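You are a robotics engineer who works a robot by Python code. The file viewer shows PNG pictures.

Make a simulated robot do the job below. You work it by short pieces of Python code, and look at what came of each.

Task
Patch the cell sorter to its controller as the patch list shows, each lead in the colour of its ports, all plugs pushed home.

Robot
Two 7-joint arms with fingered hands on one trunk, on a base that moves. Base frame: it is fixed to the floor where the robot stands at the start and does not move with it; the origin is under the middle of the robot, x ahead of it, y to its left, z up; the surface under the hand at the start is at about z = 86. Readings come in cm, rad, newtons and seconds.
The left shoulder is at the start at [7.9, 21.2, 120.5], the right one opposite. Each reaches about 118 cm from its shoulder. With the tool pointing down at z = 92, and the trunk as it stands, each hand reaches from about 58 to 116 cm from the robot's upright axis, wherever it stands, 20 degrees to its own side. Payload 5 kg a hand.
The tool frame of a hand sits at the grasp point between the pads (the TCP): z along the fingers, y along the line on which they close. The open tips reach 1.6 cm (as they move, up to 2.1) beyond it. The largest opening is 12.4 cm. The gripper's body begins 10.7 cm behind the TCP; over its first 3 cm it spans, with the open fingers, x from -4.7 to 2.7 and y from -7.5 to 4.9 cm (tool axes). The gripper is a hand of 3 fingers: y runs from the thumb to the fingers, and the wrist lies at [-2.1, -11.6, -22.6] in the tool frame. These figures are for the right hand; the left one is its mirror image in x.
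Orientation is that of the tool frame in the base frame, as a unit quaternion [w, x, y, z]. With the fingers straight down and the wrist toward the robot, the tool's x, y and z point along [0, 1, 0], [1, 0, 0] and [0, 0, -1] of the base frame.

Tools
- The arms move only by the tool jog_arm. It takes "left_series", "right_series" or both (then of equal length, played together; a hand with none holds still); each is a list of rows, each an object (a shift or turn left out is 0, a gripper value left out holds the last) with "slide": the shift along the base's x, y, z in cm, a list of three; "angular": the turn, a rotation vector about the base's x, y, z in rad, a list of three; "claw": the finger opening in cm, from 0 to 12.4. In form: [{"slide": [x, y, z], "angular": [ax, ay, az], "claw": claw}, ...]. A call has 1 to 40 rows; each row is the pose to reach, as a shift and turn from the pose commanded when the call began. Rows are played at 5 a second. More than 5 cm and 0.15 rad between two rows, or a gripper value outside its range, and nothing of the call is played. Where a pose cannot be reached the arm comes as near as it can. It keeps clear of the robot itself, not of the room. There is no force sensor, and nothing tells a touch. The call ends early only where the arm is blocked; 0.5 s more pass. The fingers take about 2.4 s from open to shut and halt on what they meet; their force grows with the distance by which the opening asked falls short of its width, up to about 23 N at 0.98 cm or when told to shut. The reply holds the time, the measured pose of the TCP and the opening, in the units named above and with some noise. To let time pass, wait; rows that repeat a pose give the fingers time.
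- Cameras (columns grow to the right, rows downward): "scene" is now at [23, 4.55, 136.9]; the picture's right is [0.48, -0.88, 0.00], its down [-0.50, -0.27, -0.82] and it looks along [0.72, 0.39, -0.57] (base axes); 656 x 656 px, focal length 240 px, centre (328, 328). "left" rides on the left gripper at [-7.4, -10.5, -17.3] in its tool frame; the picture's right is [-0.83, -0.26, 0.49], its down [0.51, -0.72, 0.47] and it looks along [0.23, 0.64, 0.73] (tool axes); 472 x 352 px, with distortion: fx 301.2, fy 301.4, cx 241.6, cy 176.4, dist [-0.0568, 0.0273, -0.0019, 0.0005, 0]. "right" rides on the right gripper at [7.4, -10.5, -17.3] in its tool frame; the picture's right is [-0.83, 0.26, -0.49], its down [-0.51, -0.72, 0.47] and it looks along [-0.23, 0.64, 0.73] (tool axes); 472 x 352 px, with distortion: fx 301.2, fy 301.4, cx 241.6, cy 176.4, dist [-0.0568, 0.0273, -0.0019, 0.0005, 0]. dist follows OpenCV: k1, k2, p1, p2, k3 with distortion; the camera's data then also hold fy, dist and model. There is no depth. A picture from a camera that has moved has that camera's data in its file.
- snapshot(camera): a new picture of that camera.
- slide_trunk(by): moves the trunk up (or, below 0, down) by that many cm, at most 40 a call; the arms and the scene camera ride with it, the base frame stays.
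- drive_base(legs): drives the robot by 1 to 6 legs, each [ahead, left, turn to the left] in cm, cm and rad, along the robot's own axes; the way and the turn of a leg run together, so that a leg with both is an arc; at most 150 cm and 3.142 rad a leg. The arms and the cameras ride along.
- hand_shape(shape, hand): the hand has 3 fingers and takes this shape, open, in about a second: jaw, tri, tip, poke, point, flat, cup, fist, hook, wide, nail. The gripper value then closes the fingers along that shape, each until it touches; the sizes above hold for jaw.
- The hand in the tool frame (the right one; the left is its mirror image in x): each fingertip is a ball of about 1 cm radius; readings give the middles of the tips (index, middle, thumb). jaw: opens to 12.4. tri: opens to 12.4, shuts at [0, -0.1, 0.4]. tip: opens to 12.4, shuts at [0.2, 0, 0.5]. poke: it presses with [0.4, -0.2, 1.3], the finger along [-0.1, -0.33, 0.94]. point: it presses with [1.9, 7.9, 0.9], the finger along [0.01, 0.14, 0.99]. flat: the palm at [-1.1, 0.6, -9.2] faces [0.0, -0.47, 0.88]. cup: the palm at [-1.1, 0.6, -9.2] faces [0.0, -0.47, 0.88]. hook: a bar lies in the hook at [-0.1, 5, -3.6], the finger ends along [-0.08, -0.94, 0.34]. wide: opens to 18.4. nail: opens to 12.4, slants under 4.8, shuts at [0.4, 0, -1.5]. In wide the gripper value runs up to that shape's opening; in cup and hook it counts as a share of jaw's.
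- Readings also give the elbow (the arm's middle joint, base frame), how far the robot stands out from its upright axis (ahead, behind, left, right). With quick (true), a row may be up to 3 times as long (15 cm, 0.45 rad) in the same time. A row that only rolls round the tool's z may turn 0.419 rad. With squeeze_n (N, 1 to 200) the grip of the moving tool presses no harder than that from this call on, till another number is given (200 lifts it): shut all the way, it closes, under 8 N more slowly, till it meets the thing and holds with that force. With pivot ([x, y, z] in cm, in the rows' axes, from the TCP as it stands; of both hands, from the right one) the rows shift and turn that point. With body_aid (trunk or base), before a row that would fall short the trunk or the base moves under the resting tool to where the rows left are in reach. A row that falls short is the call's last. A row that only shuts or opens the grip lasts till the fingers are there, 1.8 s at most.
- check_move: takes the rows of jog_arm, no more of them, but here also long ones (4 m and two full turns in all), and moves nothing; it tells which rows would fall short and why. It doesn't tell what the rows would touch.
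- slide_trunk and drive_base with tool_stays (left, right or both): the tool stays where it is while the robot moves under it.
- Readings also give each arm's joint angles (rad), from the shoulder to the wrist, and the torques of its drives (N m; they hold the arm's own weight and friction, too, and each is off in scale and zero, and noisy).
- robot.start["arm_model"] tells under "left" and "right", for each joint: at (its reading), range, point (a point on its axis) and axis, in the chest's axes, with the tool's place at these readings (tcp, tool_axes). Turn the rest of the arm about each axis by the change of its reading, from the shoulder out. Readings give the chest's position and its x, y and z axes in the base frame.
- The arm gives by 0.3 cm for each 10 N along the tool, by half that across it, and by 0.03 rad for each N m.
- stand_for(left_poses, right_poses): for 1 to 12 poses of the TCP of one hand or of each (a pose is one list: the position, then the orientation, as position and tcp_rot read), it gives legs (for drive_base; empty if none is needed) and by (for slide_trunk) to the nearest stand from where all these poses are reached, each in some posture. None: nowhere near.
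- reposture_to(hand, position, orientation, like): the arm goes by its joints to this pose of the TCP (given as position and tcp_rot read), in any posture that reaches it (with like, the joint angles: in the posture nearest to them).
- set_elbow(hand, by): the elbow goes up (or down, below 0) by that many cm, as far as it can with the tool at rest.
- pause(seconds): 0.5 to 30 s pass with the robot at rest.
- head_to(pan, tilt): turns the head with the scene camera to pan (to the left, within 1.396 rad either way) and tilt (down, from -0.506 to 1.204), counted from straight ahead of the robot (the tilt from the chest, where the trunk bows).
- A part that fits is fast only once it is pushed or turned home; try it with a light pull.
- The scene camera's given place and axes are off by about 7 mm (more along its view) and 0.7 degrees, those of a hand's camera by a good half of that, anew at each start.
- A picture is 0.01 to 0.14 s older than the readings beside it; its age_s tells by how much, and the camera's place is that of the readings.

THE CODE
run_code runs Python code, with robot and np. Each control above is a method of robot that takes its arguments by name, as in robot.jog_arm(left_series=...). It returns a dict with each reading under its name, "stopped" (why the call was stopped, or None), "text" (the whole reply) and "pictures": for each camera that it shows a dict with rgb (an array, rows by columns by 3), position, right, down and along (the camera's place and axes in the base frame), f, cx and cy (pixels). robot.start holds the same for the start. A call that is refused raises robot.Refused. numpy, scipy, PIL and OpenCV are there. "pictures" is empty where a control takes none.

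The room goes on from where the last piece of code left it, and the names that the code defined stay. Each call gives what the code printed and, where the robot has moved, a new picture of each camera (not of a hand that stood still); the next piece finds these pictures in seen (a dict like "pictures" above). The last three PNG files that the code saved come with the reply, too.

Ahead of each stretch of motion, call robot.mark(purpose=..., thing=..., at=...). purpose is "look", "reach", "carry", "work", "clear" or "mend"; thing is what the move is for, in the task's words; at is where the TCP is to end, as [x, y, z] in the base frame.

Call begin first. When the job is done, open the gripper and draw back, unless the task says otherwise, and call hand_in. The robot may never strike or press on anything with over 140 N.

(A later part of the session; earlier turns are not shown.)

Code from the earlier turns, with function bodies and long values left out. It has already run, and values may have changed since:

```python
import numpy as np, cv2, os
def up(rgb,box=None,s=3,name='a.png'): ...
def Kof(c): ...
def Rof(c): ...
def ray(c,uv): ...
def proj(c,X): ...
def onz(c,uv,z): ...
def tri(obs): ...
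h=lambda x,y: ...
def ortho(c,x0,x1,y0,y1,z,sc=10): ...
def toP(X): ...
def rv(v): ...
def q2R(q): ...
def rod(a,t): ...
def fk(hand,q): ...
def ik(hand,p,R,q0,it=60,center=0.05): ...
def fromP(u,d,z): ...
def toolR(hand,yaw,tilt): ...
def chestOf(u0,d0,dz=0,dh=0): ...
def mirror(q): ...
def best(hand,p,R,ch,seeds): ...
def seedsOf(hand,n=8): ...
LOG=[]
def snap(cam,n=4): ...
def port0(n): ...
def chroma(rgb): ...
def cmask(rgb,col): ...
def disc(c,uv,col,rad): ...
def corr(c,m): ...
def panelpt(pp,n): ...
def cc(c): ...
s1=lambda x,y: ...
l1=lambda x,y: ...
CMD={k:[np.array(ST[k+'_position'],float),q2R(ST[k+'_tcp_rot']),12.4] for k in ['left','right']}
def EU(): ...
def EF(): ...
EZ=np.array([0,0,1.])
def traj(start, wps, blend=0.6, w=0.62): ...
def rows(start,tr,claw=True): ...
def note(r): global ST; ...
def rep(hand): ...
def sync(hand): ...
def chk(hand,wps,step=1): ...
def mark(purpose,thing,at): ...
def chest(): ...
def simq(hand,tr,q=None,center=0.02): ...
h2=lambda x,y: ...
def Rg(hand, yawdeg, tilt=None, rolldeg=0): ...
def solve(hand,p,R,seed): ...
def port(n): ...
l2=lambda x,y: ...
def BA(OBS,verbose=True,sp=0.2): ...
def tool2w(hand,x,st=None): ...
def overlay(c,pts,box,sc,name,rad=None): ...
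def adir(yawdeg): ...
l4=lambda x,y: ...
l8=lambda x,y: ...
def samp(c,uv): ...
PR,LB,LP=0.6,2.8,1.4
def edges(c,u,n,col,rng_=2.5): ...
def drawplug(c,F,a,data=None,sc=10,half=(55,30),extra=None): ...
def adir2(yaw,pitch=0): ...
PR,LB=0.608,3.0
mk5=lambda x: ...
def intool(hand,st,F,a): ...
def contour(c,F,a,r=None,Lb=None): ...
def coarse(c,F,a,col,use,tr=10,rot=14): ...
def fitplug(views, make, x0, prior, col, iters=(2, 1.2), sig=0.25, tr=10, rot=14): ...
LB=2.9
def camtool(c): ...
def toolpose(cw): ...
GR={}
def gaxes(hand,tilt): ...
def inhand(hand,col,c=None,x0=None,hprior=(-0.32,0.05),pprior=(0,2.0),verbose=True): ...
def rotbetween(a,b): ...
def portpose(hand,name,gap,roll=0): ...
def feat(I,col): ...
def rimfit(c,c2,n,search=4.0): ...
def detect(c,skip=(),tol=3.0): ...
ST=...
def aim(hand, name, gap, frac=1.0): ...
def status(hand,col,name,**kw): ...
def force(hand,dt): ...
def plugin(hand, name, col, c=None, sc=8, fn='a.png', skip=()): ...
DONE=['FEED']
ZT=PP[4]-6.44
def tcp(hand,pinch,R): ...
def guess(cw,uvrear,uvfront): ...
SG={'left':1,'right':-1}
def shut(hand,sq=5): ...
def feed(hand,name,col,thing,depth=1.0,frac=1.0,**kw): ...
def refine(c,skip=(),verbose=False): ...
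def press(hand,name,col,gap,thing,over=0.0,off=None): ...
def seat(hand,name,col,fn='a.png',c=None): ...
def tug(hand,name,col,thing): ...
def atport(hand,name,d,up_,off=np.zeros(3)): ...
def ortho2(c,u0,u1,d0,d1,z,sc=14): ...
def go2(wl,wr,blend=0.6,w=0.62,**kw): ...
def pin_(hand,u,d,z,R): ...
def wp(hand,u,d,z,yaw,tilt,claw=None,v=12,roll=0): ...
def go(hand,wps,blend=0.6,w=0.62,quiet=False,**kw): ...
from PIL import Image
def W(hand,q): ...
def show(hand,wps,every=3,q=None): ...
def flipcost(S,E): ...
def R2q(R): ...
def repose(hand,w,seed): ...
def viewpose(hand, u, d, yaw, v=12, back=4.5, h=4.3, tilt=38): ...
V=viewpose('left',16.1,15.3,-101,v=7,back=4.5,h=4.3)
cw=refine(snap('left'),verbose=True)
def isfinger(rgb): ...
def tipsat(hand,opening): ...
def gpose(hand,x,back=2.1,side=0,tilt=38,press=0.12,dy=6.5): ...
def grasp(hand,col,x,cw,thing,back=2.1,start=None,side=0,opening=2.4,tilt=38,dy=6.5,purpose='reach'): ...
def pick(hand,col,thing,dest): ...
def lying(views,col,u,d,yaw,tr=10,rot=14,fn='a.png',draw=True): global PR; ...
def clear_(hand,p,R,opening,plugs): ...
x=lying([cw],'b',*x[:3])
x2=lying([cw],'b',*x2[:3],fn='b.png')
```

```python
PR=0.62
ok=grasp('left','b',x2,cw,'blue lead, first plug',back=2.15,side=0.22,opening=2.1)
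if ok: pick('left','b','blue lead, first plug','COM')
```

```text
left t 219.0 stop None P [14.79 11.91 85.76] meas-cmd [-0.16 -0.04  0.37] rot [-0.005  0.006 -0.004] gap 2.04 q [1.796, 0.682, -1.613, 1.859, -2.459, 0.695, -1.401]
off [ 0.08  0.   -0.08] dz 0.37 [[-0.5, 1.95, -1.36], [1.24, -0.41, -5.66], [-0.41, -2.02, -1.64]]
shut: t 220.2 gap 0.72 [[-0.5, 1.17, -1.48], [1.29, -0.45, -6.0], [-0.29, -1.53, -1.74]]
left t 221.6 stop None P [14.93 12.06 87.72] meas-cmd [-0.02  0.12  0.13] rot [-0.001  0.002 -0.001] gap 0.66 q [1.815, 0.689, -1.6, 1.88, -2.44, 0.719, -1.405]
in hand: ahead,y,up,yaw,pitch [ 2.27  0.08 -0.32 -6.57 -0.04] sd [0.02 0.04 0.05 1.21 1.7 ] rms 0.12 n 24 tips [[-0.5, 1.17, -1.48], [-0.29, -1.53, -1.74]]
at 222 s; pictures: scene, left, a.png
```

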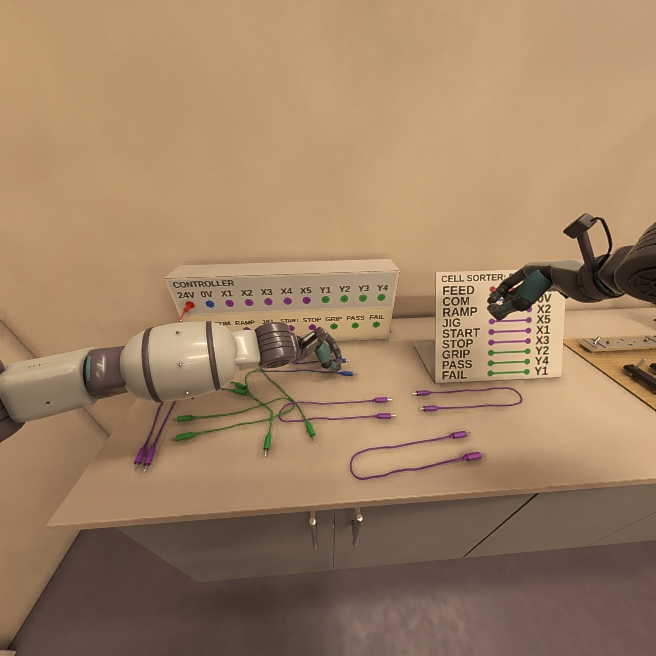

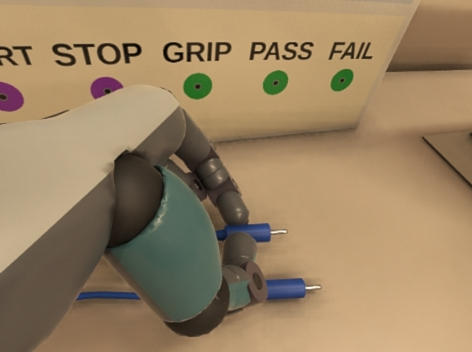

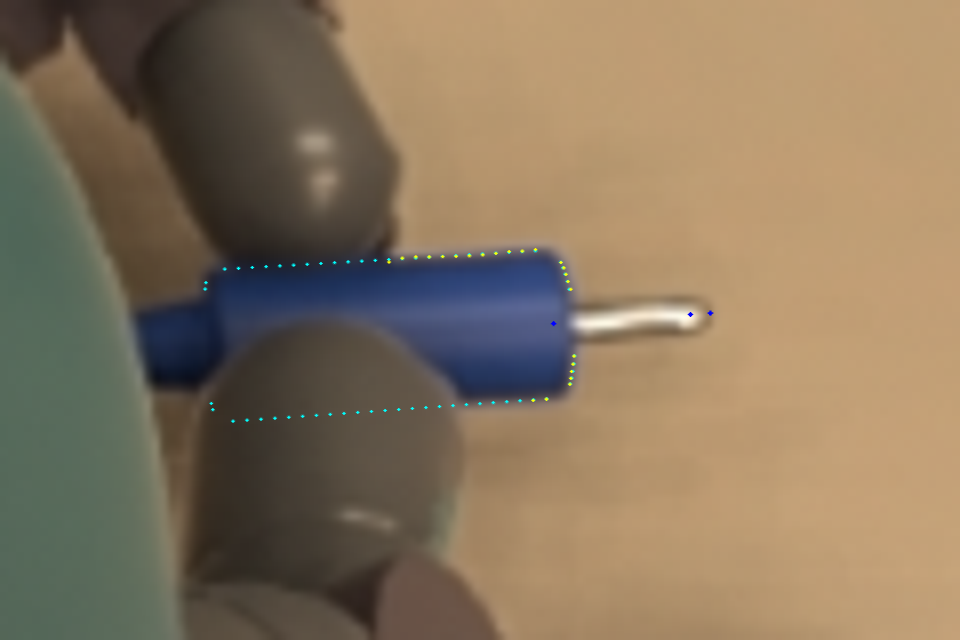

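```python
for s in LOG:
    if 0.3<s['left_finger_gap']<1.3 and s['left_shape']=='nail': print(s['clock'],s['left_finger_gap'],s['left_fingertips'][0],s['left_fingertips'][2],toP(s['left_position']).round(1))
pI,RI=portpose('left','COM',1.2)
Wc=[wp('left',11,15,96,-80,38,0,14),wp('left',-6,15,98,-35,38,0,16),(pI-EF()*5+EZ*1+EU()*1.5,RI,0,14),(pI-EF()*2,RI,0,8),(pI,None,0,5)]
o=show('left',Wc);chk('left',Wc);
```

```text
64.0 0.6 [-0.59, 1.02, -1.45] [-0.37, -1.61, -1.71] [-9.3  9.1 88. ]
65.4 0.44 [-0.7, 1.01, -1.4] [-0.29, -1.71, -1.58] [-9.1  9.8 89.6]
69.8 0.36 [-0.7, 1.01, -1.4] [-0.23, -1.61, -1.59] [-28.5   4.   91.4]
71.9 0.39 [-0.7, 1.01, -1.4] [-0.33, -1.65, -1.59] [-28.3   2.2  91.5]
73.5 0.35 [-0.69, 1.02, -1.4] [-0.25, -1.57, -1.7] [-28.2   1.2  91.5]
75.2 0.36 [-0.6, 0.97, -1.39] [-0.31, -1.71, -1.59] [-28.3   2.2  91.5]
79.2 0.32 [-0.66, 0.96, -1.4] [-0.38, -1.73, -1.55] [-28.3   3.7  91.2]
86.8 1.16 [-0.6, 1.43, -1.54] [-0.31, -1.6, -1.77] [-17.   7.  95.]
96.4 1.17 [-0.6, 1.41, -1.38] [-0.49, -1.86, -1.64] [-15.1   9.4  85.6]
98.4 0.44 [-0.56, 0.96, -1.42] [-0.31, -1.69, -1.57] [-15.3   9.   87.7]
102.7 0.35 [-0.56, 0.96, -1.42] [-0.3, -1.61, -1.58] [-28.9   3.8 101.5]
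105.9 0.32 [-0.57, 0.94, -1.2] [-0.22, -1.61, -1.66] [-28.7   1.9 101.7]
118.3 0.42 [-0.65, 1.27, -1.37] [-0.34, -1.51, -1.6] [-28.8   3.4 101.5]
119.8 0.44 [-0.65, 1.27, -1.37] [-0.06, -1.45, -1.77] [-28.8   2.4 101.6]
122.1 0.46 [-0.61, 1.08, -1.39] [-0.45, -1.47, -1.63] [-28.8   3.5 101.3]
125.1 0.35 [-0.62, 1.05, -1.36] [-0.02, -1.37, -1.73] [-28.8   2.9 101.6]
214.1 0.84 [-0.66, 0.99, -1.73] [-0.33, -1.61, -1.55] [16.2 15.4 86.2]
220.2 0.72 [-0.5, 1.17, -1.48] [-0.29, -1.53, -1.74] [15.  11.9 85.7]
221.6 0.66 [-0.5, 1.17, -1.48] [-0.29, -1.53, -1.74] [14.9 12.1 87.7]
0 [15. 12. 88.] [ 1.77  0.69 -1.54  1.89 -2.44  0.76 -1.43] e 0.0 mg 0.42 elb [-41.  42. 109.] wr [ -1.  23. 104.]
3 [12. 14. 93.] [ 1.71  0.74 -1.39  2.04 -2.52  1.   -1.3 ] e 0.0 mg 0.34 elb [-43.  44. 108.] wr [ -2.  28. 109.]
6 [ 5. 15. 95.] [ 1.72  0.81 -1.38  2.17 -2.63  1.27 -1.02] e 0.0 mg 0.23 elb [-45.  46. 109.] wr [ -3.  32. 112.]
9 [-3. 14. 96.] [ 1.84  0.86 -1.51  2.22 -2.65  1.52 -0.7 ] e 0.0 mg 0.21 elb [-47.  46. 113.] wr [ -5.  34. 113.]
12 [-10.  13.  95.] [ 2.02  0.85 -1.72  2.17 -2.57  1.69 -0.38] e 0.0 mg 0.29 elb [-47.  45. 118.] wr [ -5.  32. 112.]
15 [-17.  10.  93.] [ 2.15  0.79 -1.91  2.02 -2.41  1.77 -0.09] e 0.0 mg 0.23 elb [-45.  43. 122.] wr [ -6.  26. 110.]
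18 [-21.   7.  92.] [ 2.21  0.75 -2.01  1.88 -2.32  1.73 -0.01] e 0.0 mg 0.28 elb [-43.  42. 124.] wr [ -7.  21. 108.]
21 [-21.   4.  91.] [ 2.21  0.72 -2.02  1.81 -2.32  1.69 -0.04] e 0.0 mg 0.32 elb [-42.  41. 124.] wr [ -8.  19. 108.]
22 [-21.   4.  91.] [ 2.21  0.72 -2.02  1.81 -2.32  1.69 -0.04] e 0.0 mg 0.32 elb [-42.  41. 124.] wr [ -8.  18. 108.]
23 rows; every row is in reach
left fingertips at the last pose, as now bent (base frame): [[80.1, 74.7, 93.0], [76.5, 71.4, 96.1], [80.9, 72.1, 93.0]]
at 222 s; pictures: scene
```

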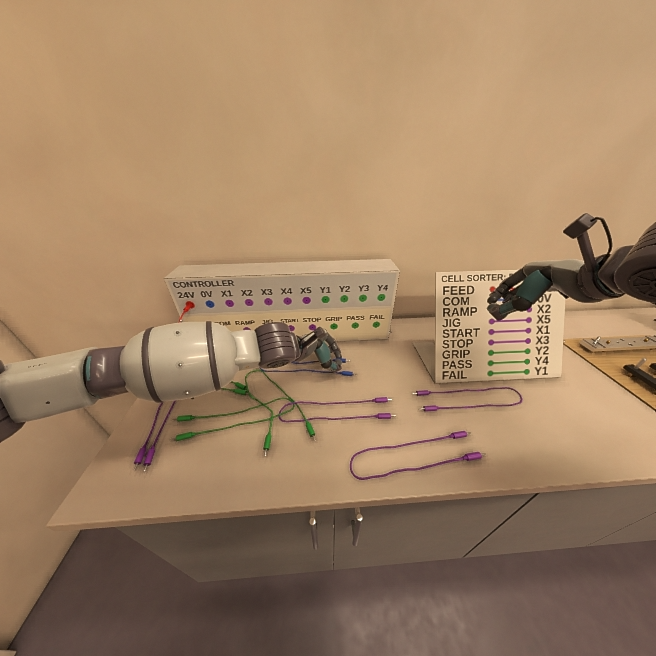

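```python
mark('carry','blue lead, first plug to COM',pI)
go('left',Wc,squeeze_n=11)
g=status('left','b','COM')
```

```text
left t 226.6 stop None P [-21.15   4.27  91.54] meas-cmd [0.02 0.06 0.08] rot [-0.001 -0.002 -0.002] gap 0.45 q [2.098, 0.754, -1.873, 1.808, -2.398, 1.751, -0.112]
in hand: ahead,y,up,yaw,pitch [ 2.26  0.11 -0.33 -7.02  0.38] sd [0.03 0.04 0.05 1.6  1.96] rms 0.36 n 21 tips [[-0.62, 1.11, -1.39], [-0.28, -1.49, -1.59]]
['0V', 'X1', 'COM', 'RAMP'] [ 0.122 -0.027 -0.092  0.     0.002 -0.001] 0.17138665553335386
tip-port u,d,z [ 0.02  1.07 -0.  ] axis yaw,pitch [-0.6  0.6] tool(cam)-cmd [ 0.02 -0.03  0.03]
at 227 s; pictures: scene, left, a.png
```

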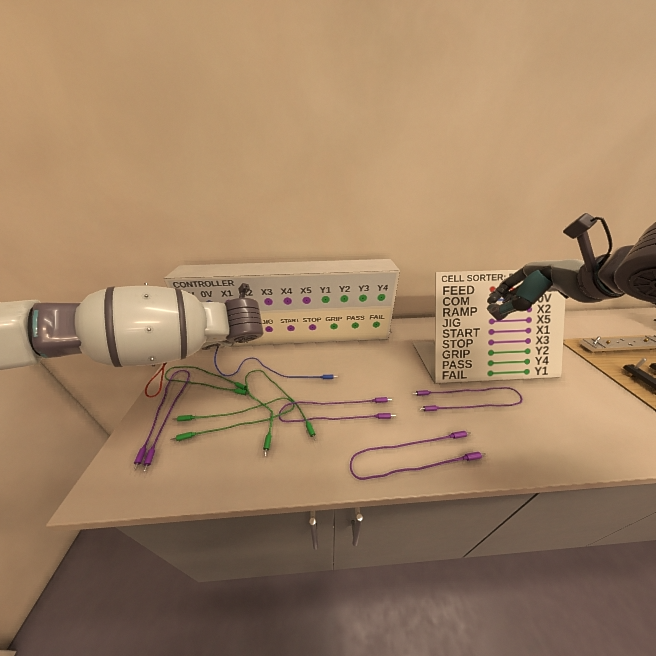

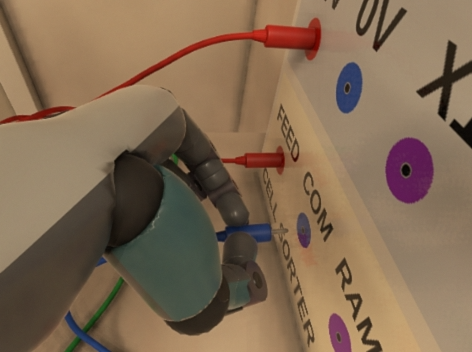

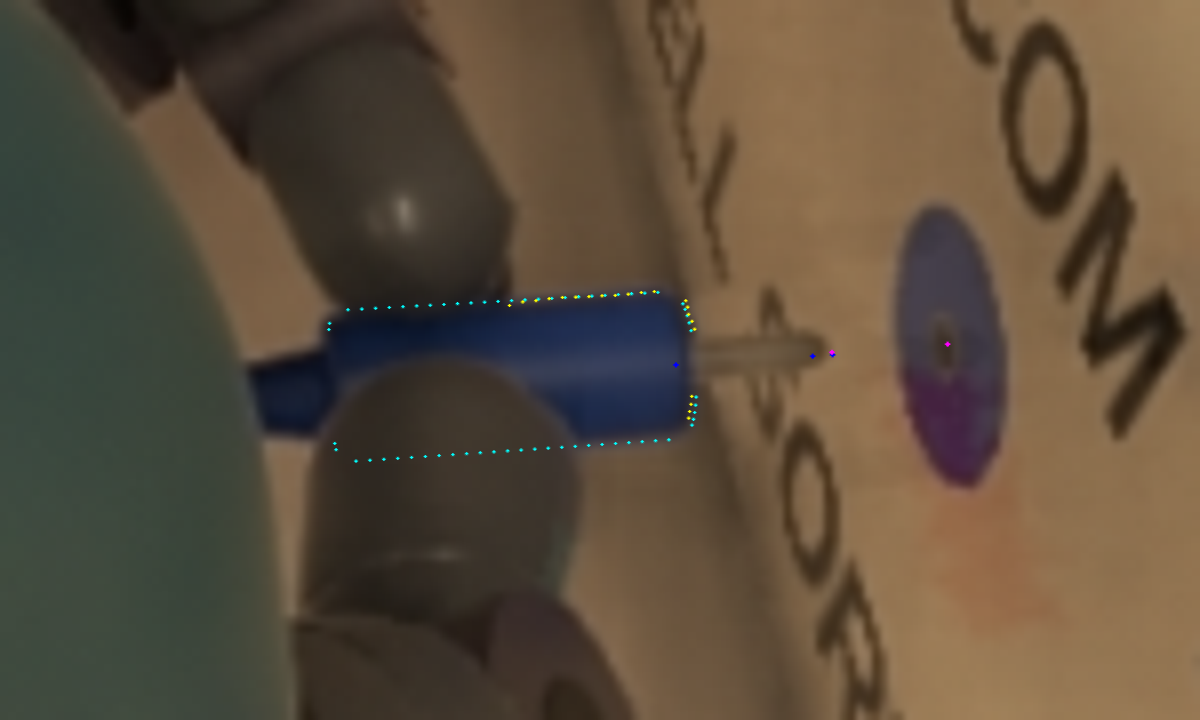

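```python
def feed2(hand,name,col,thing,depth=1.9):
    p1,R1_=aim(hand,name,0.55);p2,_=aim(hand,name,-0.6);p3,_=aim(hand,name,-depth)
    mark('work',thing+', push the plug into '+name,p3)
    GR[hand]['tq']=np.array(ST[hand+'_joint torques'])
    go(hand,[(p1,R1_,0,2.5),(p2,None,0,2)],blend=0.3,w=0.25)
    f=force(hand,np.array(ST[hand+'_joint torques'])-GR[hand]['tq']);c=snap(hand,2)
    g=inhand(hand,col,c);cw=refine(c,skip=(name,));pw,Rw=toolpose(cw);tip=pw+Rw@(g['F']+g['a']*LP);e=toP(tip)-toP(port(name));print('entered',e.round(2),'force',f)
    if e[1]>-0.2:
        Image.fromarray(drawplug(cw,pw+Rw@g['F'],Rw@g['a'],g['data'][0][2],sc=8,half=(75,45),extra=[port(name)])).save('a.png');print('NOT IN');return None
    go(hand,[(p3,None,0,1.6)],blend=0.2,squeeze_n=200)
    print('force',force(hand,np.array(ST[hand+'_joint torques'])-GR[hand]['tq']),ST[hand+'_fingertips'])
    return plugin(hand,name,col,skip=(name,))
xs=feed2('left','COM','b','blue lead')
```

```text
left t 228.4 stop None P [-21.15   2.53  91.59] meas-cmd [ 0.02 -0.02  0.1 ] rot [ 0.002 -0.003 -0.006] gap 0.45 q [2.096, 0.73, -1.864, 1.754, -2.386, 1.74, -0.136]
in hand: ahead,y,up,yaw,pitch [ 2.16  0.07 -0.33 -5.04 -0.48] sd [0.02 0.04 0.05 1.4  1.83] rms 0.11 n 17 tips [[-0.62, 1.11, -1.39], [-0.25, -1.5, -1.64]]
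entered [-0.01 -0.39  0.02] force [-0.8  3.4  0.2]
left t 230.1 stop None P [-21.17   1.66  91.64] meas-cmd [-0.01  0.4   0.15] rot [ 0.003 -0.005 -0.006] gap 0.27 q [2.094, 0.717, -1.861, 1.721, -2.386, 1.724, -0.15]
force [-1.3  9.8 -0.5] [[-0.62, 1.11, -1.39], [1.18, -0.29, -7.02], [-0.11, -1.34, -1.77]]
COM gap,yaw,pitch,du,dz [ 0.3   0.59  0.41  0.02 -0.01] rms 0.06 8 front pts 0
at 230 s; pictures: scene, left, a.png
```

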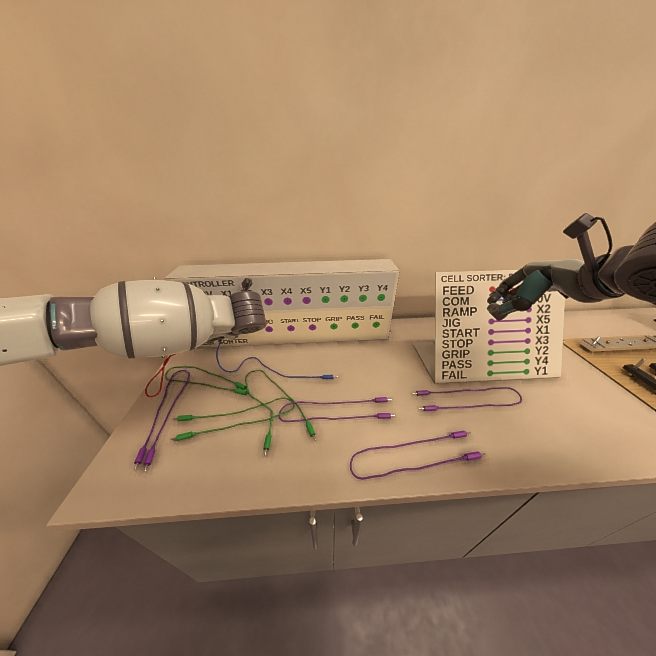

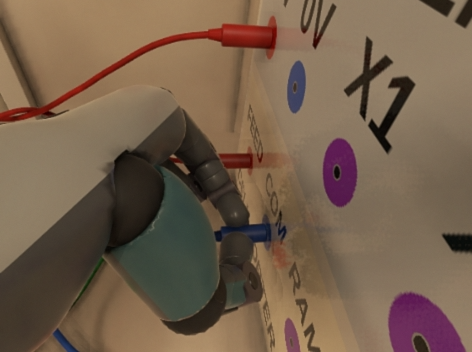

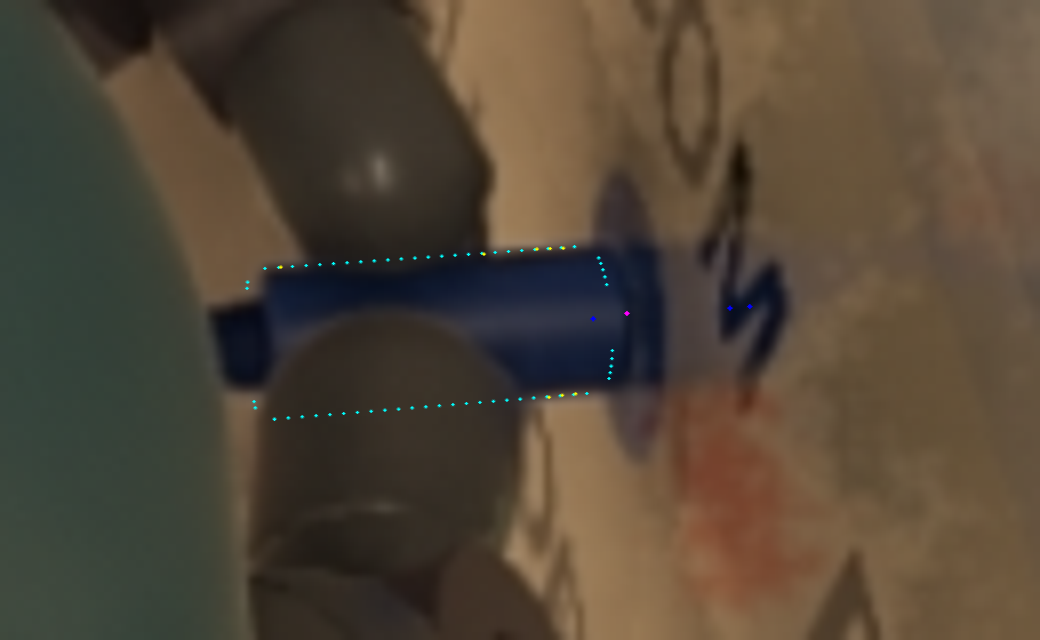

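```python
c=snap('left',5);cw=refine(c,skip=('COM',),verbose=True)
def seatim(cw,name,gap=0,sc=9,half=(50,28),gain=True):
    c2=dict(cw);P0=port(name)
    if gain:
        uv=proj(cw,P0-EF()*1.5)[0].astype(int);m=np.percentile(cw['rgb'][max(0,uv[1]-25):uv[1]+25,max(0,uv[0]-40):uv[0]+40],97);c2['rgb']=np.clip((cw['rgb']/m)**0.7*235,0,255).astype(np.uint8)
    return drawplug(c2,P0-EF()*gap,EF(),None,sc=sc,half=half)
Image.fromarray(np.vstack([seatim(cw,n) for n in ('COM','FEED')])).save('a.png')
print(toP(toolpose(cw)[0]),toP(ST['left_position']))
```

```text
['0V', 'X1', 'RAMP'] [ 0.048  0.056 -0.087 -0.001  0.001 -0.001] 0.12700071954174064
[-21.016   1.549  91.657] [-21.172   1.656  91.64 ]
at 230 s; pictures: a.png
```

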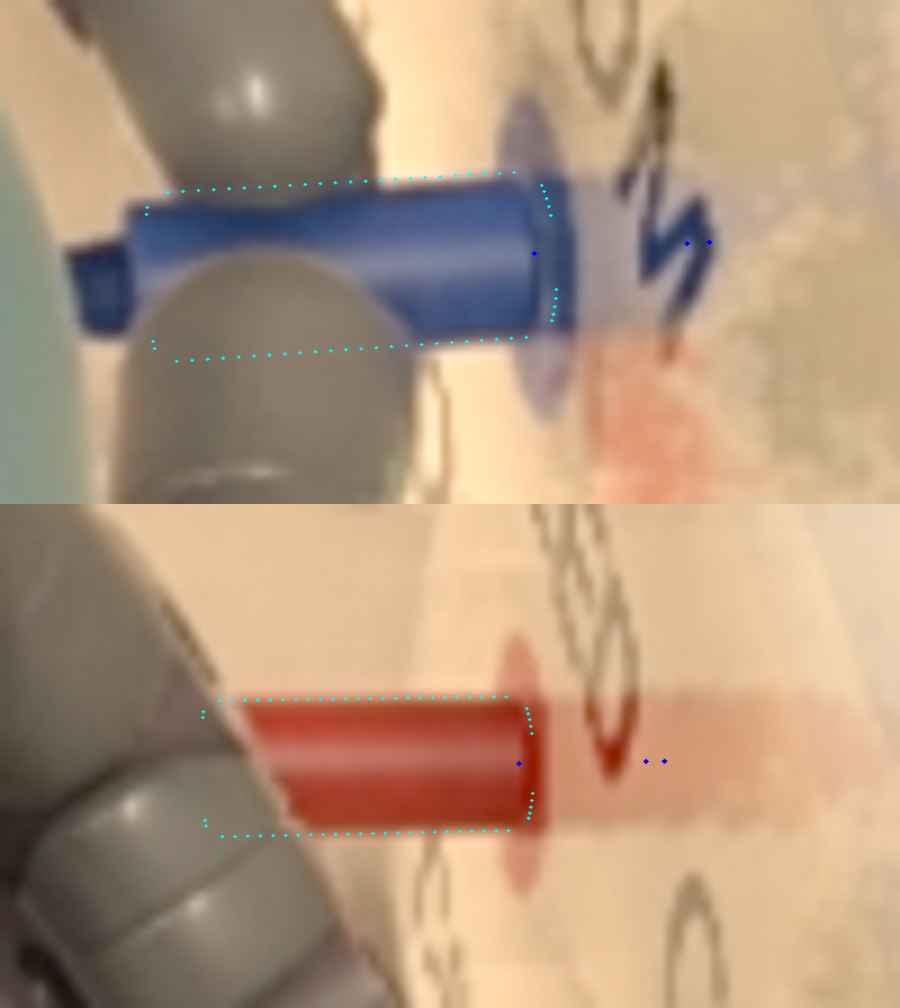

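```python
p=CMD['left'][0]+EF()*0.5;mark('work','blue lead, press the plug home in COM',p)
go('left',[(p,None,0,1.5)],blend=0.1,squeeze_n=200)
print('force',force('left',np.array(ST['left_joint torques'])-GR['left']['tq']),ST['left_fingertips'])
c=snap('left',5);cw=refine(c,skip=('COM',),verbose=True)
Image.fromarray(np.vstack([seatim(cw,n) for n in ('COM','FEED')])).save('a.png')
```

```text
left t 230.9 stop None P [-21.21   1.51  91.53] meas-cmd [-0.05  0.76  0.04] rot [ 0.002 -0.003 -0.006] gap 0.29 q [2.093, 0.712, -1.861, 1.712, -2.384, 1.723, -0.155]
force [-0.7 17.   0.3] [[-0.62, 1.11, -1.39], [1.18, -0.29, -7.02], [0.04, -1.38, -1.66]]
['0V', 'X1', 'RAMP'] [-0.039  0.015 -0.071 -0.     0.001 -0.001] 0.12326677837251054
at 231 s; pictures: scene, a.png
```

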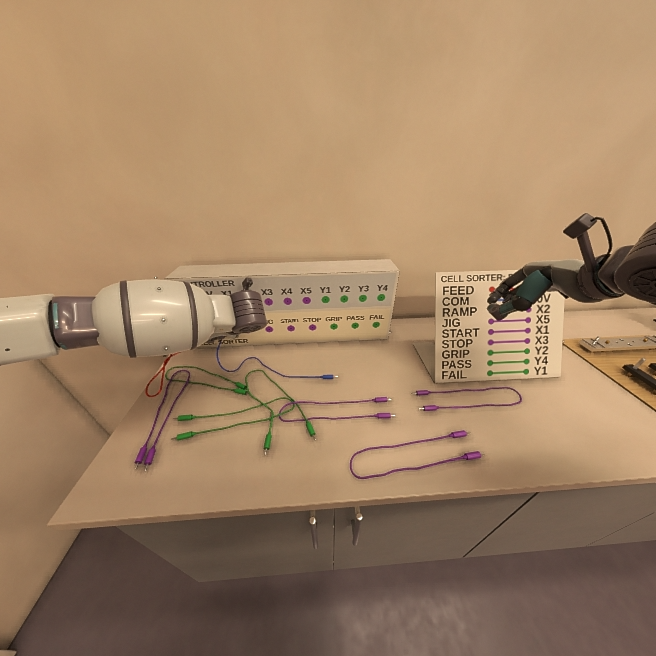

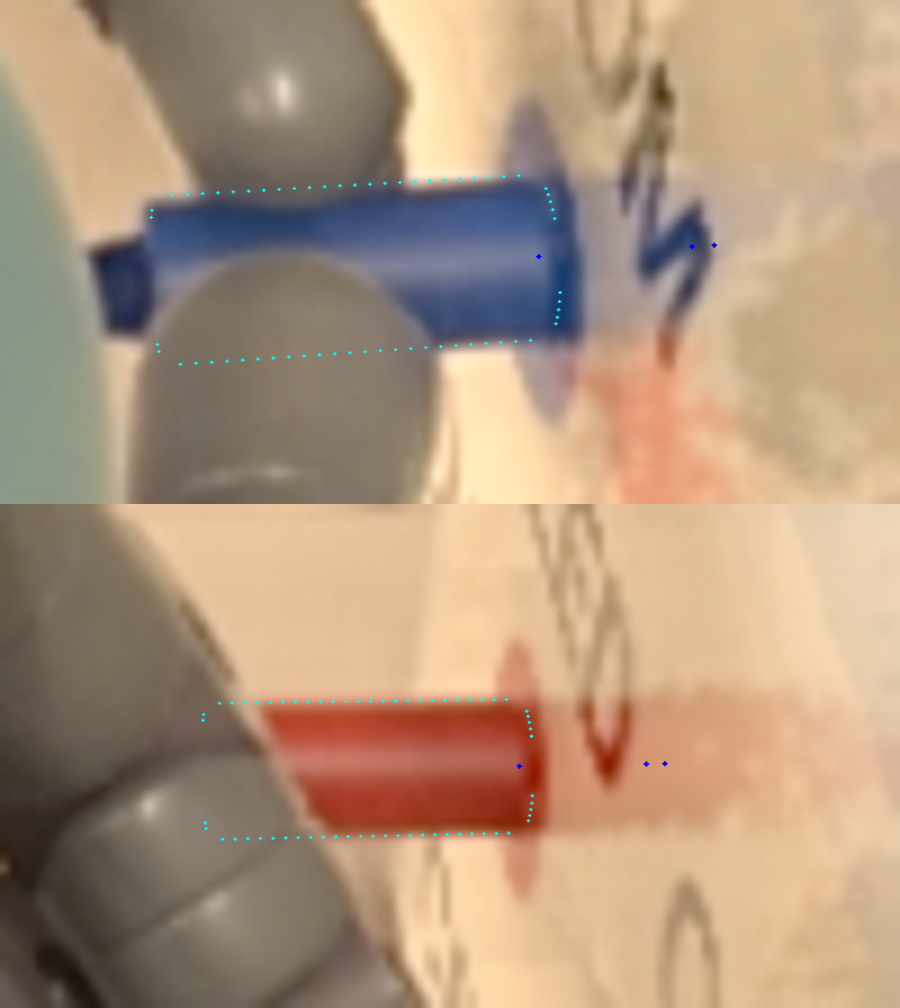

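```python
def tug(hand,name,col,thing,extra=0.35):
    lag=max(0,(CMD[hand][0]-np.array(ST[hand+'_position']))@EF());p=CMD[hand][0]-EF()*(min(lag,1.0)+extra)
    mark('work',thing+', light pull on the plug in '+name,p)
    go(hand,[(p,None,0,2.5)],blend=0.2,squeeze_n=10)
    print('pull force',force(hand,np.array(ST[hand+'_joint torques'])-GR[hand]['tq']))
    cw=refine(snap(hand,4),skip=(name,),verbose=True);return seatim(cw,name)
Image.fromarray(tug('left','COM','b','blue lead')).save('a.png')
cs=refine(snap('scene',4));Image.fromarray(ortho2(cs,-45,45,-2,50,ZT+0.3,14)).save('o.png')
```

```text
left t 232.1 stop None P [-21.14   1.81  91.66] meas-cmd [ 0.03 -0.04  0.17] rot [ 0.001 -0.003 -0.009] gap 0.27 q [2.093, 0.721, -1.859, 1.73, -2.388, 1.73, -0.148]
pull force [-1.8 -3.2 -1.8]
['0V', 'X1', 'RAMP'] [-0.088 -0.05  -0.066 -0.     0.    -0.001] 0.11269883870664898
at 232 s; pictures: scene, left, a.png, o.png
```

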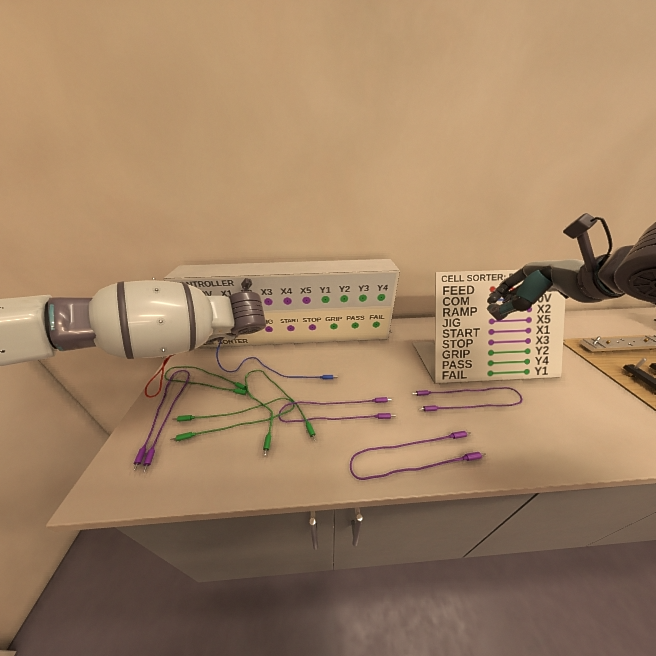

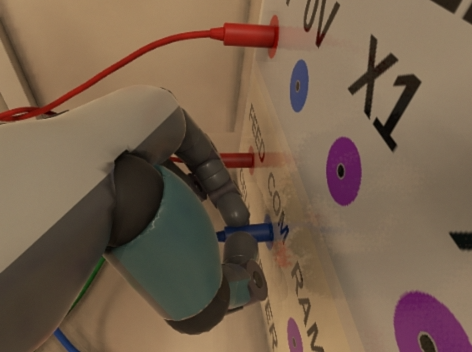

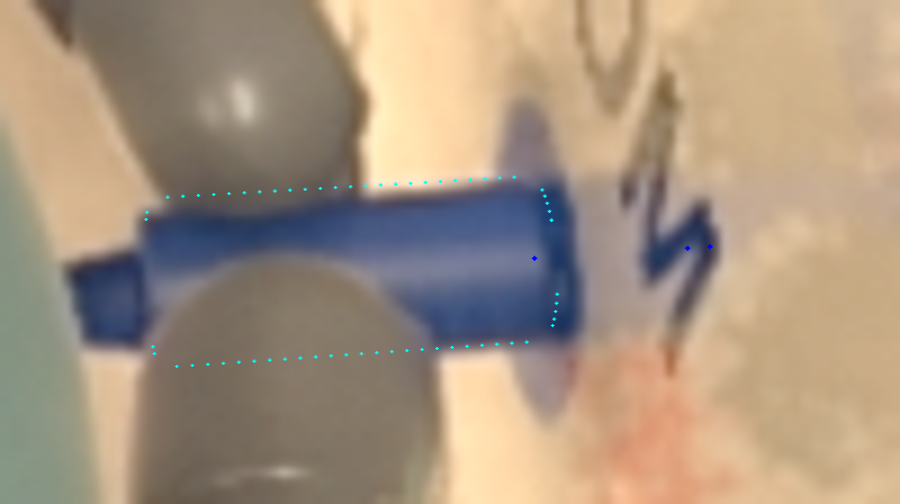

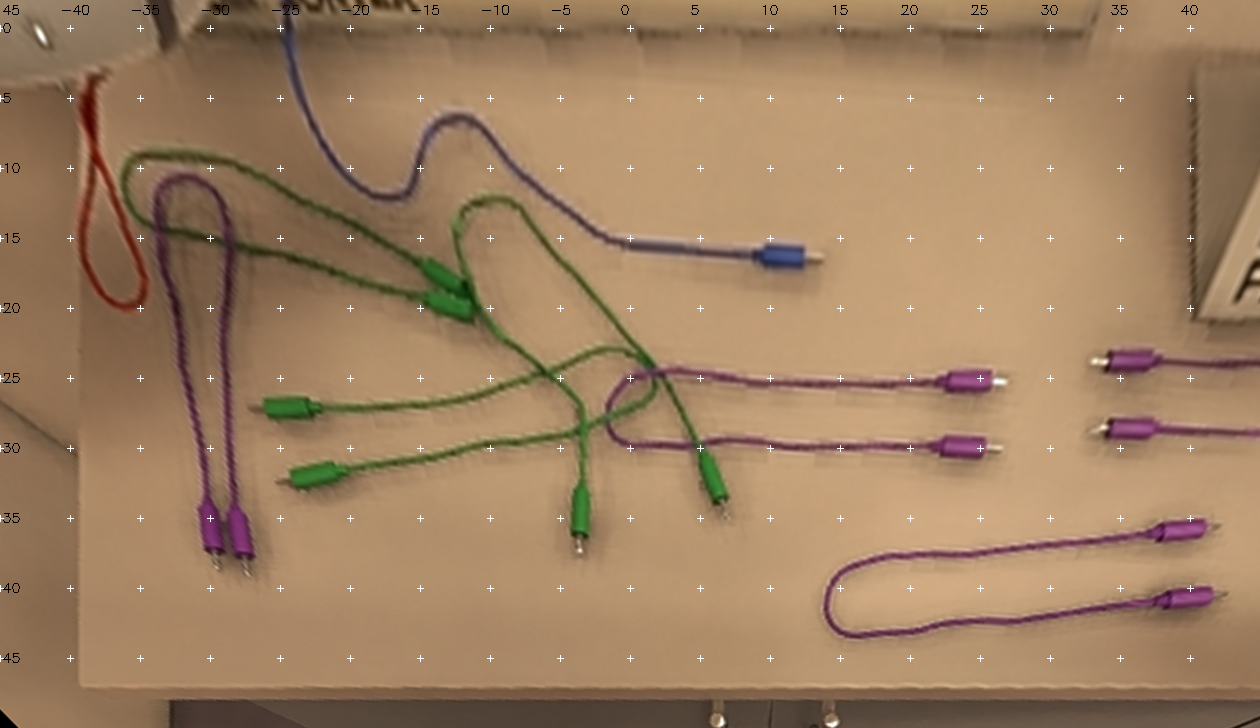

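```python
DONE.append('COM')
def release(hand,name,thing,upz=4.5,back=2.0):
    p=CMD[hand][0].copy();mark('clear',thing+' in '+name,p+EZ*upz-EF()*back)
    return [(None,None,2.4,5,0.5),(p+EZ*2-EF()*0.5,None,2.4,6),(p+EZ*upz-EF()*back,None,2.4,9)]
def autoguess(hand,cw,col,u,d,yaw,fn='a.png'):
    F=toP(fromP(u,d,ZT+0.6)+adir(yaw)*LB/2);return lying([cw],col,F[0],F[1],yaw,tr=14,rot=16,fn=fn)
V=viewpose('left',11,16.3,-92,v=9)
go('left',release('left','COM','blue lead'),blend=0.3)
mark('reach','blue lead, second plug',V[0])
go('left',[wp('left',-10,13,98,-40,38,2.4,16),wp('left',2,16,95,-78,38,2.4,14),V])
cw=refine(snap('left'),verbose=True);x=autoguess('left',cw,'b',11,16.3,-92)
```

```text
left t 235.1 stop None P [-21.23   3.95  95.99] meas-cmd [-0.07  0.09 -0.  ] rot [ 0.002 -0.003 -0.006] gap 2.27 q [2.155, 0.757, -1.848, 1.813, -2.344, 1.787, -0.155]
left t 239.2 stop None P [ 7.29 15.93 89.04] meas-cmd [ 0.1  -0.11 -0.01] rot [ 0.003 -0.     0.005] gap 2.27 q [2.124, 0.82, -1.984, 2.068, -2.639, 0.674, -0.976]
['JIG', 'START', 'STOP', 'GRIP', 'PASS', 'FAIL'] [-0.025  0.015 -0.091  0.    -0.    -0.001] 0.08127766242532175
front face u,d,yaw [ 12.43  16.67 -92.7 ] sd [0.01 0.01 0.27] rms 0.16 n [55] edge excess px [0.14 0.14]
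at 239 s; pictures: scene, left, a.png
```

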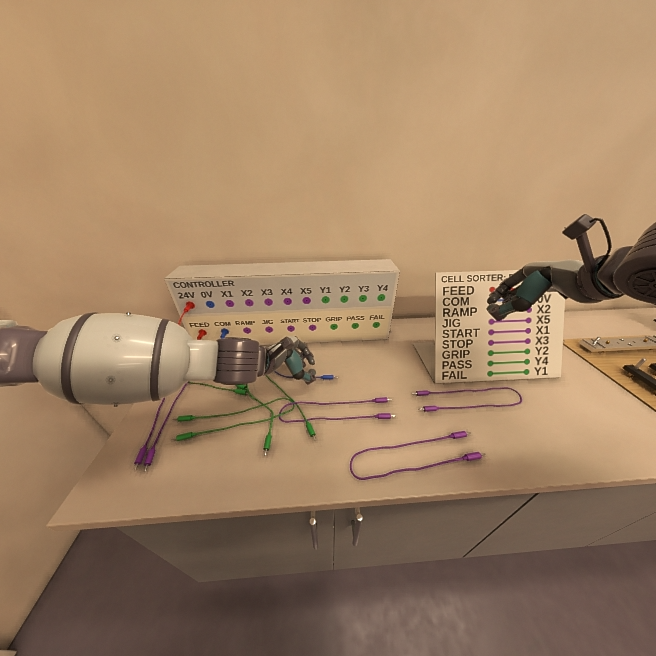

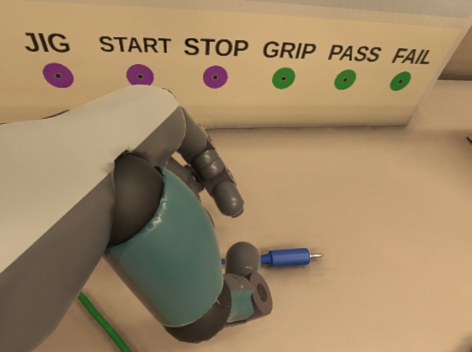

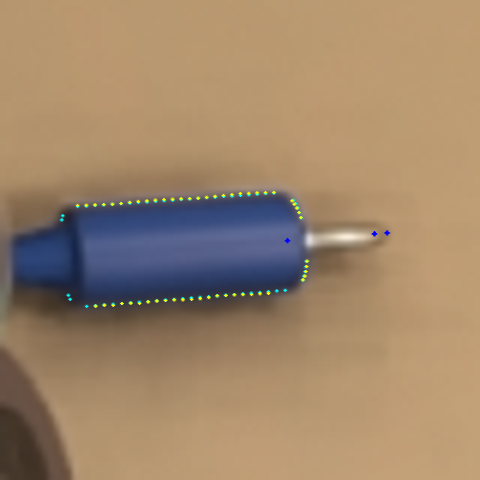

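```python
def safe(hand,wps,minmg=0.05):
    tr=traj(CMD[hand],wps);o=simq(hand,tr);Q=np.array([k[0] for k in o]);e=max(k[1] for k in o);mg=min(k[2] for k in o);ez=min(k[3][3][2] for k in o)
    r=chk(hand,wps);print('sim: err',round(e,2),'margin',round(mg,2),'|q2| range',np.abs(Q[:,1]).min().round(2),np.abs(Q[:,1]).max().round(2),'elbow z min',round(ez),'q end',Q[-1].round(2))
    return 'every row is in reach' in r['text']
def carry(hand,name,col,thing,via,side=1.5,upz=1.0):
    pI,RI=portpose(hand,name,1.2)
    Wc=list(via)+[(pI-EF()*5+EZ*upz+EU()*side,RI,0,14),(pI-EF()*2,RI,0,8),(pI,None,0,5)]
    if not safe(hand,Wc): return None
    mark('carry',thing+' to '+name,pI)
    if not go(hand,Wc,squeeze_n=11): return None
    return status(hand,col,name)
th='blue lead, second plug'
if grasp('left','b',x,cw,th,back=2.15,opening=2.2) and pick('left','b',th,'0V'):
    g=carry('left','0V','b',th,[wp('left',7,17,97,-76,38,0,14),wp('left',-8,17,103,-35,38,0,16)],upz=0.5)
```

```text
left t 241.2 stop None P [11.1  16.39 85.61] meas-cmd [ 0.06 -0.08  0.16] rot [ 0.001  0.002 -0.002] gap 2.38 q [2.044, 0.738, -1.963, 2.028, -2.719, 0.7, -0.923]
off [ 0.04 -0.06 -0.03] dz 0.16 [[-0.49, 2.18, -1.43], [1.17, -0.4, -5.71], [-0.39, -2.13, -1.66]]
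shut: t 242.8 gap 0.6 [[-0.6, 1.17, -1.36], [1.19, -0.39, -6.29], [-0.33, -1.73, -1.7]]
left t 244.0 stop None P [11.09 16.45 87.73] meas-cmd [ 0.05 -0.02  0.08] rot [ 0.003  0.001 -0.001] gap 0.55 q [2.1, 0.744, -1.974, 2.051, -2.674, 0.707, -0.929]
in hand: ahead,y,up,yaw,pitch [ 1.97  0.09 -0.3  -6.71  1.62] sd [0.02 0.04 0.05 1.39 1.99] rms 0.09 n 22 tips [[-0.6, 1.17, -1.36], [-0.28, -1.63, -1.6]]
22 rows; every row is in reach
left fingertips at the last pose, as now bent (base frame): [[79.9, 76.4, 103.0], [76.3, 73.2, 106.1], [80.7, 73.7, 103.0]]
sim: err 0.0 margin 0.18 |q2| range 0.77 0.93 elbow z min 112 q end [ 2.34  0.77 -1.96  1.83 -2.21  1.75 -0.19]
left t 248.8 stop None P [-23.18   4.13 101.54] meas-cmd [-0.18  0.07  0.03] rot [0.    0.    0.005] gap 0.41 q [2.222, 0.799, -1.815, 1.829, -2.29, 1.817, -0.243]
in hand: ahead,y,up,yaw,pitch [ 1.99  0.12 -0.31 -4.07  1.34] sd [0.02 0.05 0.05 1.63 1.94] rms 0.21 n 19 tips [[-0.6, 1.17, -1.36], [-0.37, -1.65, -1.6]]
['0V', 'X1'] [ 0.131  0.049 -0.014 -0.     0.001 -0.   ] 0.04810771443436579
tip-port u,d,z [-0.21  1.15  0.06] axis yaw,pitch [ 2.8 -0.3] tool(cam)-cmd [-0.01  0.01  0.07]
at 249 s; pictures: scene, left, a.png
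```

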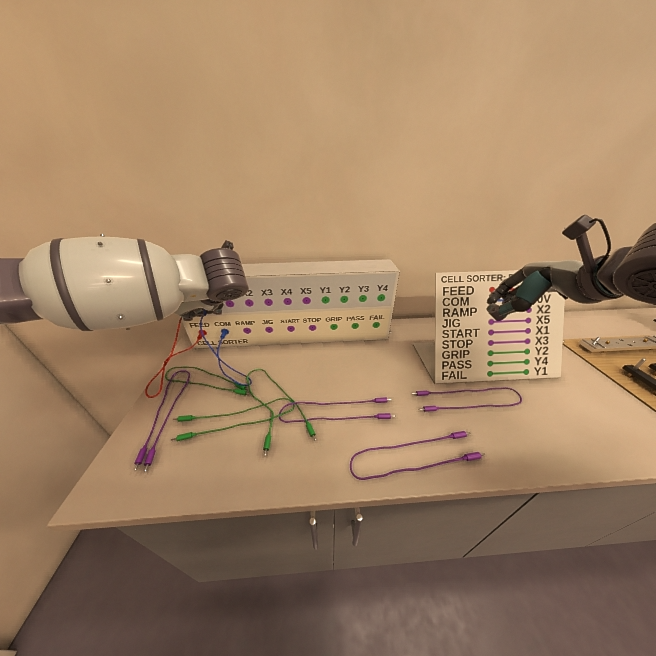

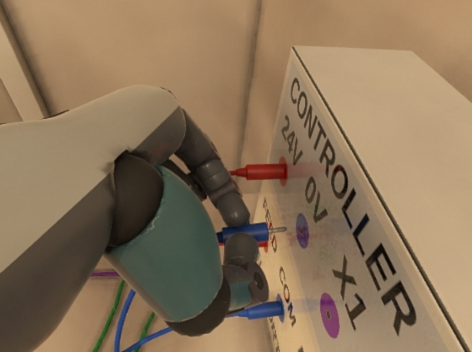

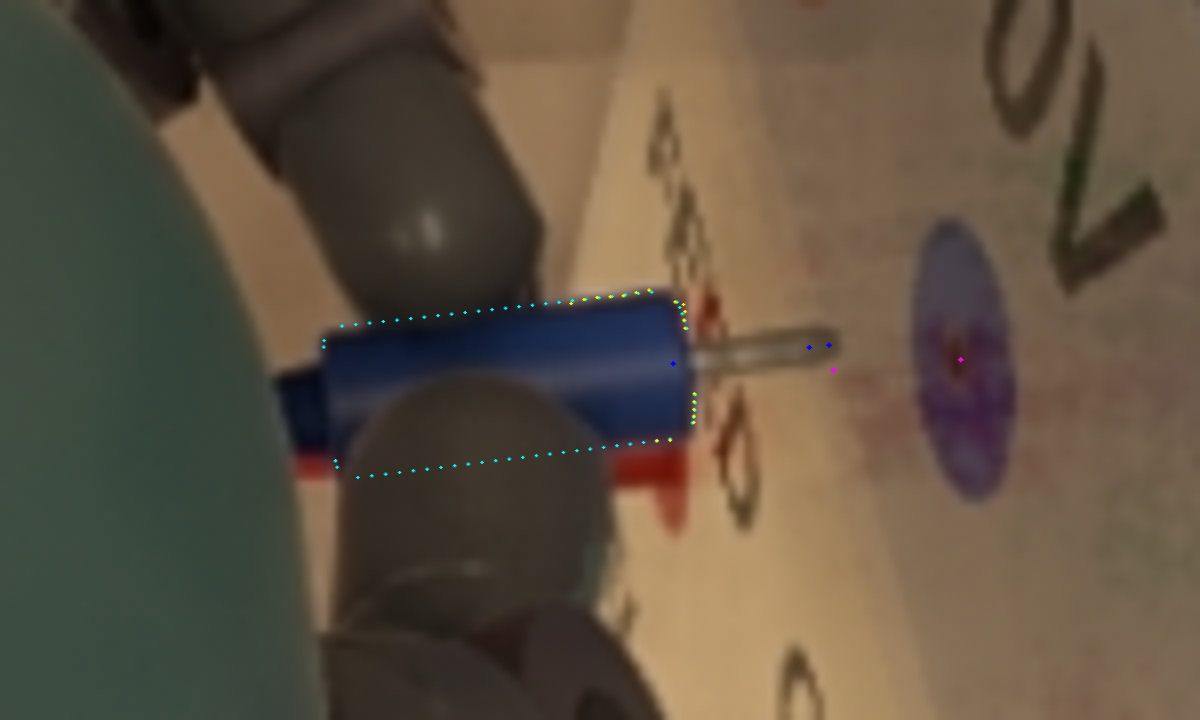

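```python
def feed2(hand,name,col,thing,depth=2.35):
    p1,R1_=aim(hand,name,0.55);p2,_=aim(hand,name,-0.6);p3,_=aim(hand,name,-depth)
    mark('work',thing+', push the plug home in '+name,p3)
    GR[hand]['tq']=np.array(ST[hand+'_joint torques'])
    go(hand,[(p1,R1_,0,2.5),(p2,None,0,2)],blend=0.3,w=0.25)
    f=force(hand,np.array(ST[hand+'_joint torques'])-GR[hand]['tq']);c=snap(hand,2);x_old=GR[hand]['x'].copy()
    g=inhand(hand,col,c);cw=refine(c,skip=(name,));pw,Rw=toolpose(cw);tip=pw+Rw@(g['F']+g['a']*LP);e=toP(tip)-toP(port(name));print('entered',e.round(2),'force',f)
    GR[hand]['p3']=p3
    if e[1]>-0.2 or abs(g['x'][3]-x_old[3])>6:
        Image.fromarray(drawplug(cw,pw+Rw@g['F'],Rw@g['a'],g['data'][0][2],sc=8,half=(75,45),extra=[port(name)])).save('a.png');print('NOT IN');return False
    return home(hand,name,p3)
def home(hand,name,p3):
    go(hand,[(p3,None,0,1.7)],blend=0.2,squeeze_n=200)
    print('force',force(hand,np.array(ST[hand+'_joint torques'])-GR[hand]['tq']),ST[hand+'_fingertips'])
    cw=refine(snap(hand,4),skip=(name,),verbose=True);Image.fromarray(seatim(cw,name)).save('a.png');return True
feed2('left','0V','b',th)
```

```text
left t 250.6 stop None P [-22.92   2.4  101.44] meas-cmd [0.02 0.1  0.01] rot [ 0.    -0.001  0.001] gap 0.42 q [2.26, 0.796, -1.848, 1.806, -2.295, 1.751, -0.284]
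in hand: ahead,y,up,yaw,pitch [ 1.7   0.06 -0.3  -1.36  0.82] sd [1.   0.03 0.05 1.31 2.04] rms 0.16 n 11 tips [[-0.6, 1.17, -1.36], [-0.37, -1.65, -1.6]]
entered [-0.05 -0.22 -0.08] force [0.2 3.5 0.1]
left t 252.6 stop None P [-22.93   0.97 101.52] meas-cmd [0.01 0.42 0.09] rot [-0.    -0.003  0.003] gap 0.26 q [2.255, 0.775, -1.845, 1.759, -2.297, 1.733, -0.304]
force [ 0.2  6.8 -0.6] [[-0.69, 1.06, -1.33], [1.22, -0.3, -7.13], [-0.22, -1.52, -1.72]]
['X1'] [-0.048  0.016 -0.002 -0.    -0.     0.   ] 0.01607865278947429
at 253 s; pictures: scene, left, a.png
```

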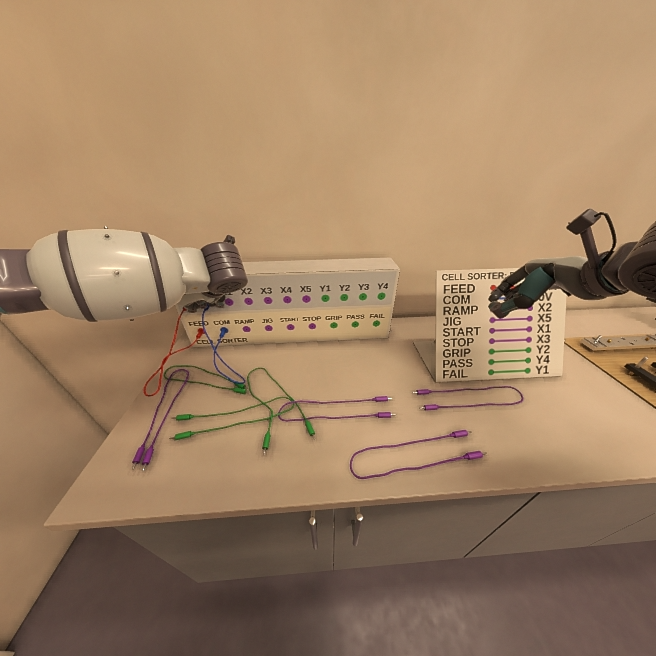

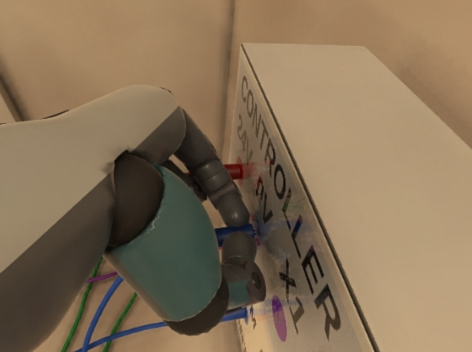

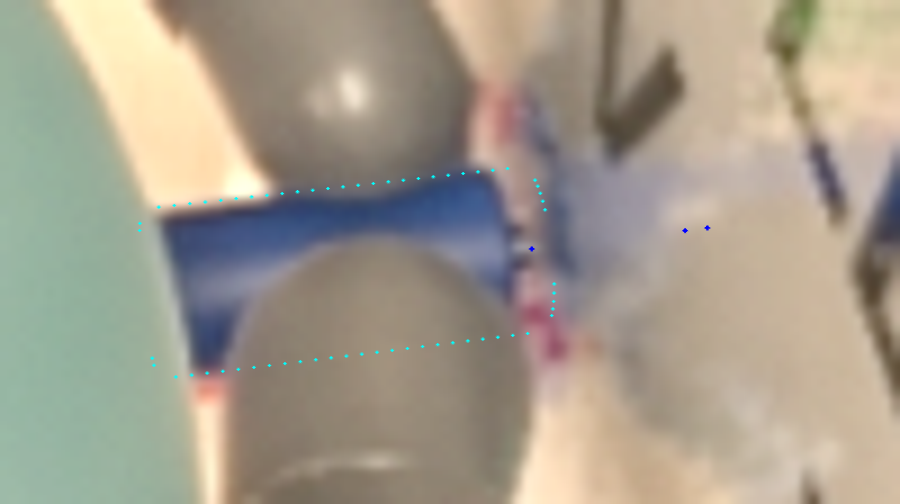

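```python
def shoulder(hand,name,col,thing,gap,push=None):
    off=EU()*0.05*SG[hand];pa=atport(hand,name,gap+3.0,0.33,off);pb=atport(hand,name,gap+3.58,0.18,off);push=gap+0.85 if push is None else push
    mark('work',thing+', press the plug home in '+name,pb+EF()*push)
    go(hand,[(pa,None,0,3.5),(pb,None,0,2)],blend=0.2,squeeze_n=2.5)
    tq=np.array(ST[hand+'_joint torques']);print(ST[hand+'_fingertips'])
    go(hand,[(None,None,0,1,0.7),(pb+EF()*push,None,0,1.5)],blend=0.1,squeeze_n=200)
    print('force',force(hand,np.array(ST[hand+'_joint torques'])-GR[hand]['tq']),ST[hand+'_fingertips'])
    cw=refine(snap(hand,4),skip=(name,),verbose=True);Image.fromarray(seatim(cw,name)).save('a.png')
shoulder('left','0V','b',th,0.3)
```

```text
left t 254.5 stop None P [-23.19   3.49 101.4 ] meas-cmd [-0.09  0.06  0.03] rot [ 0.001 -0.001 -0.001] gap 0.32 q [2.257, 0.813, -1.841, 1.838, -2.3, 1.765, -0.276]
[[-0.6, 0.96, -1.4], [1.26, -0.33, -6.49], [-0.47, -1.59, -1.57]]
left t 256.5 stop None P [-23.     2.93 101.45] meas-cmd [0.11 0.64 0.08] rot [ 0.002 -0.003 -0.003] gap 0.26 q [2.253, 0.805, -1.84, 1.819, -2.3, 1.758, -0.286]
force [-0.8 15.3 -0.1] [[-0.6, 0.96, -1.4], [1.29, -0.23, -7.15], [-0.28, -1.52, -1.56]]
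['X1'] [-0.015  0.098 -0.036 -0.001 -0.     0.   ] 0.030607549722276417
at 257 s; pictures: scene, left, a.png
```

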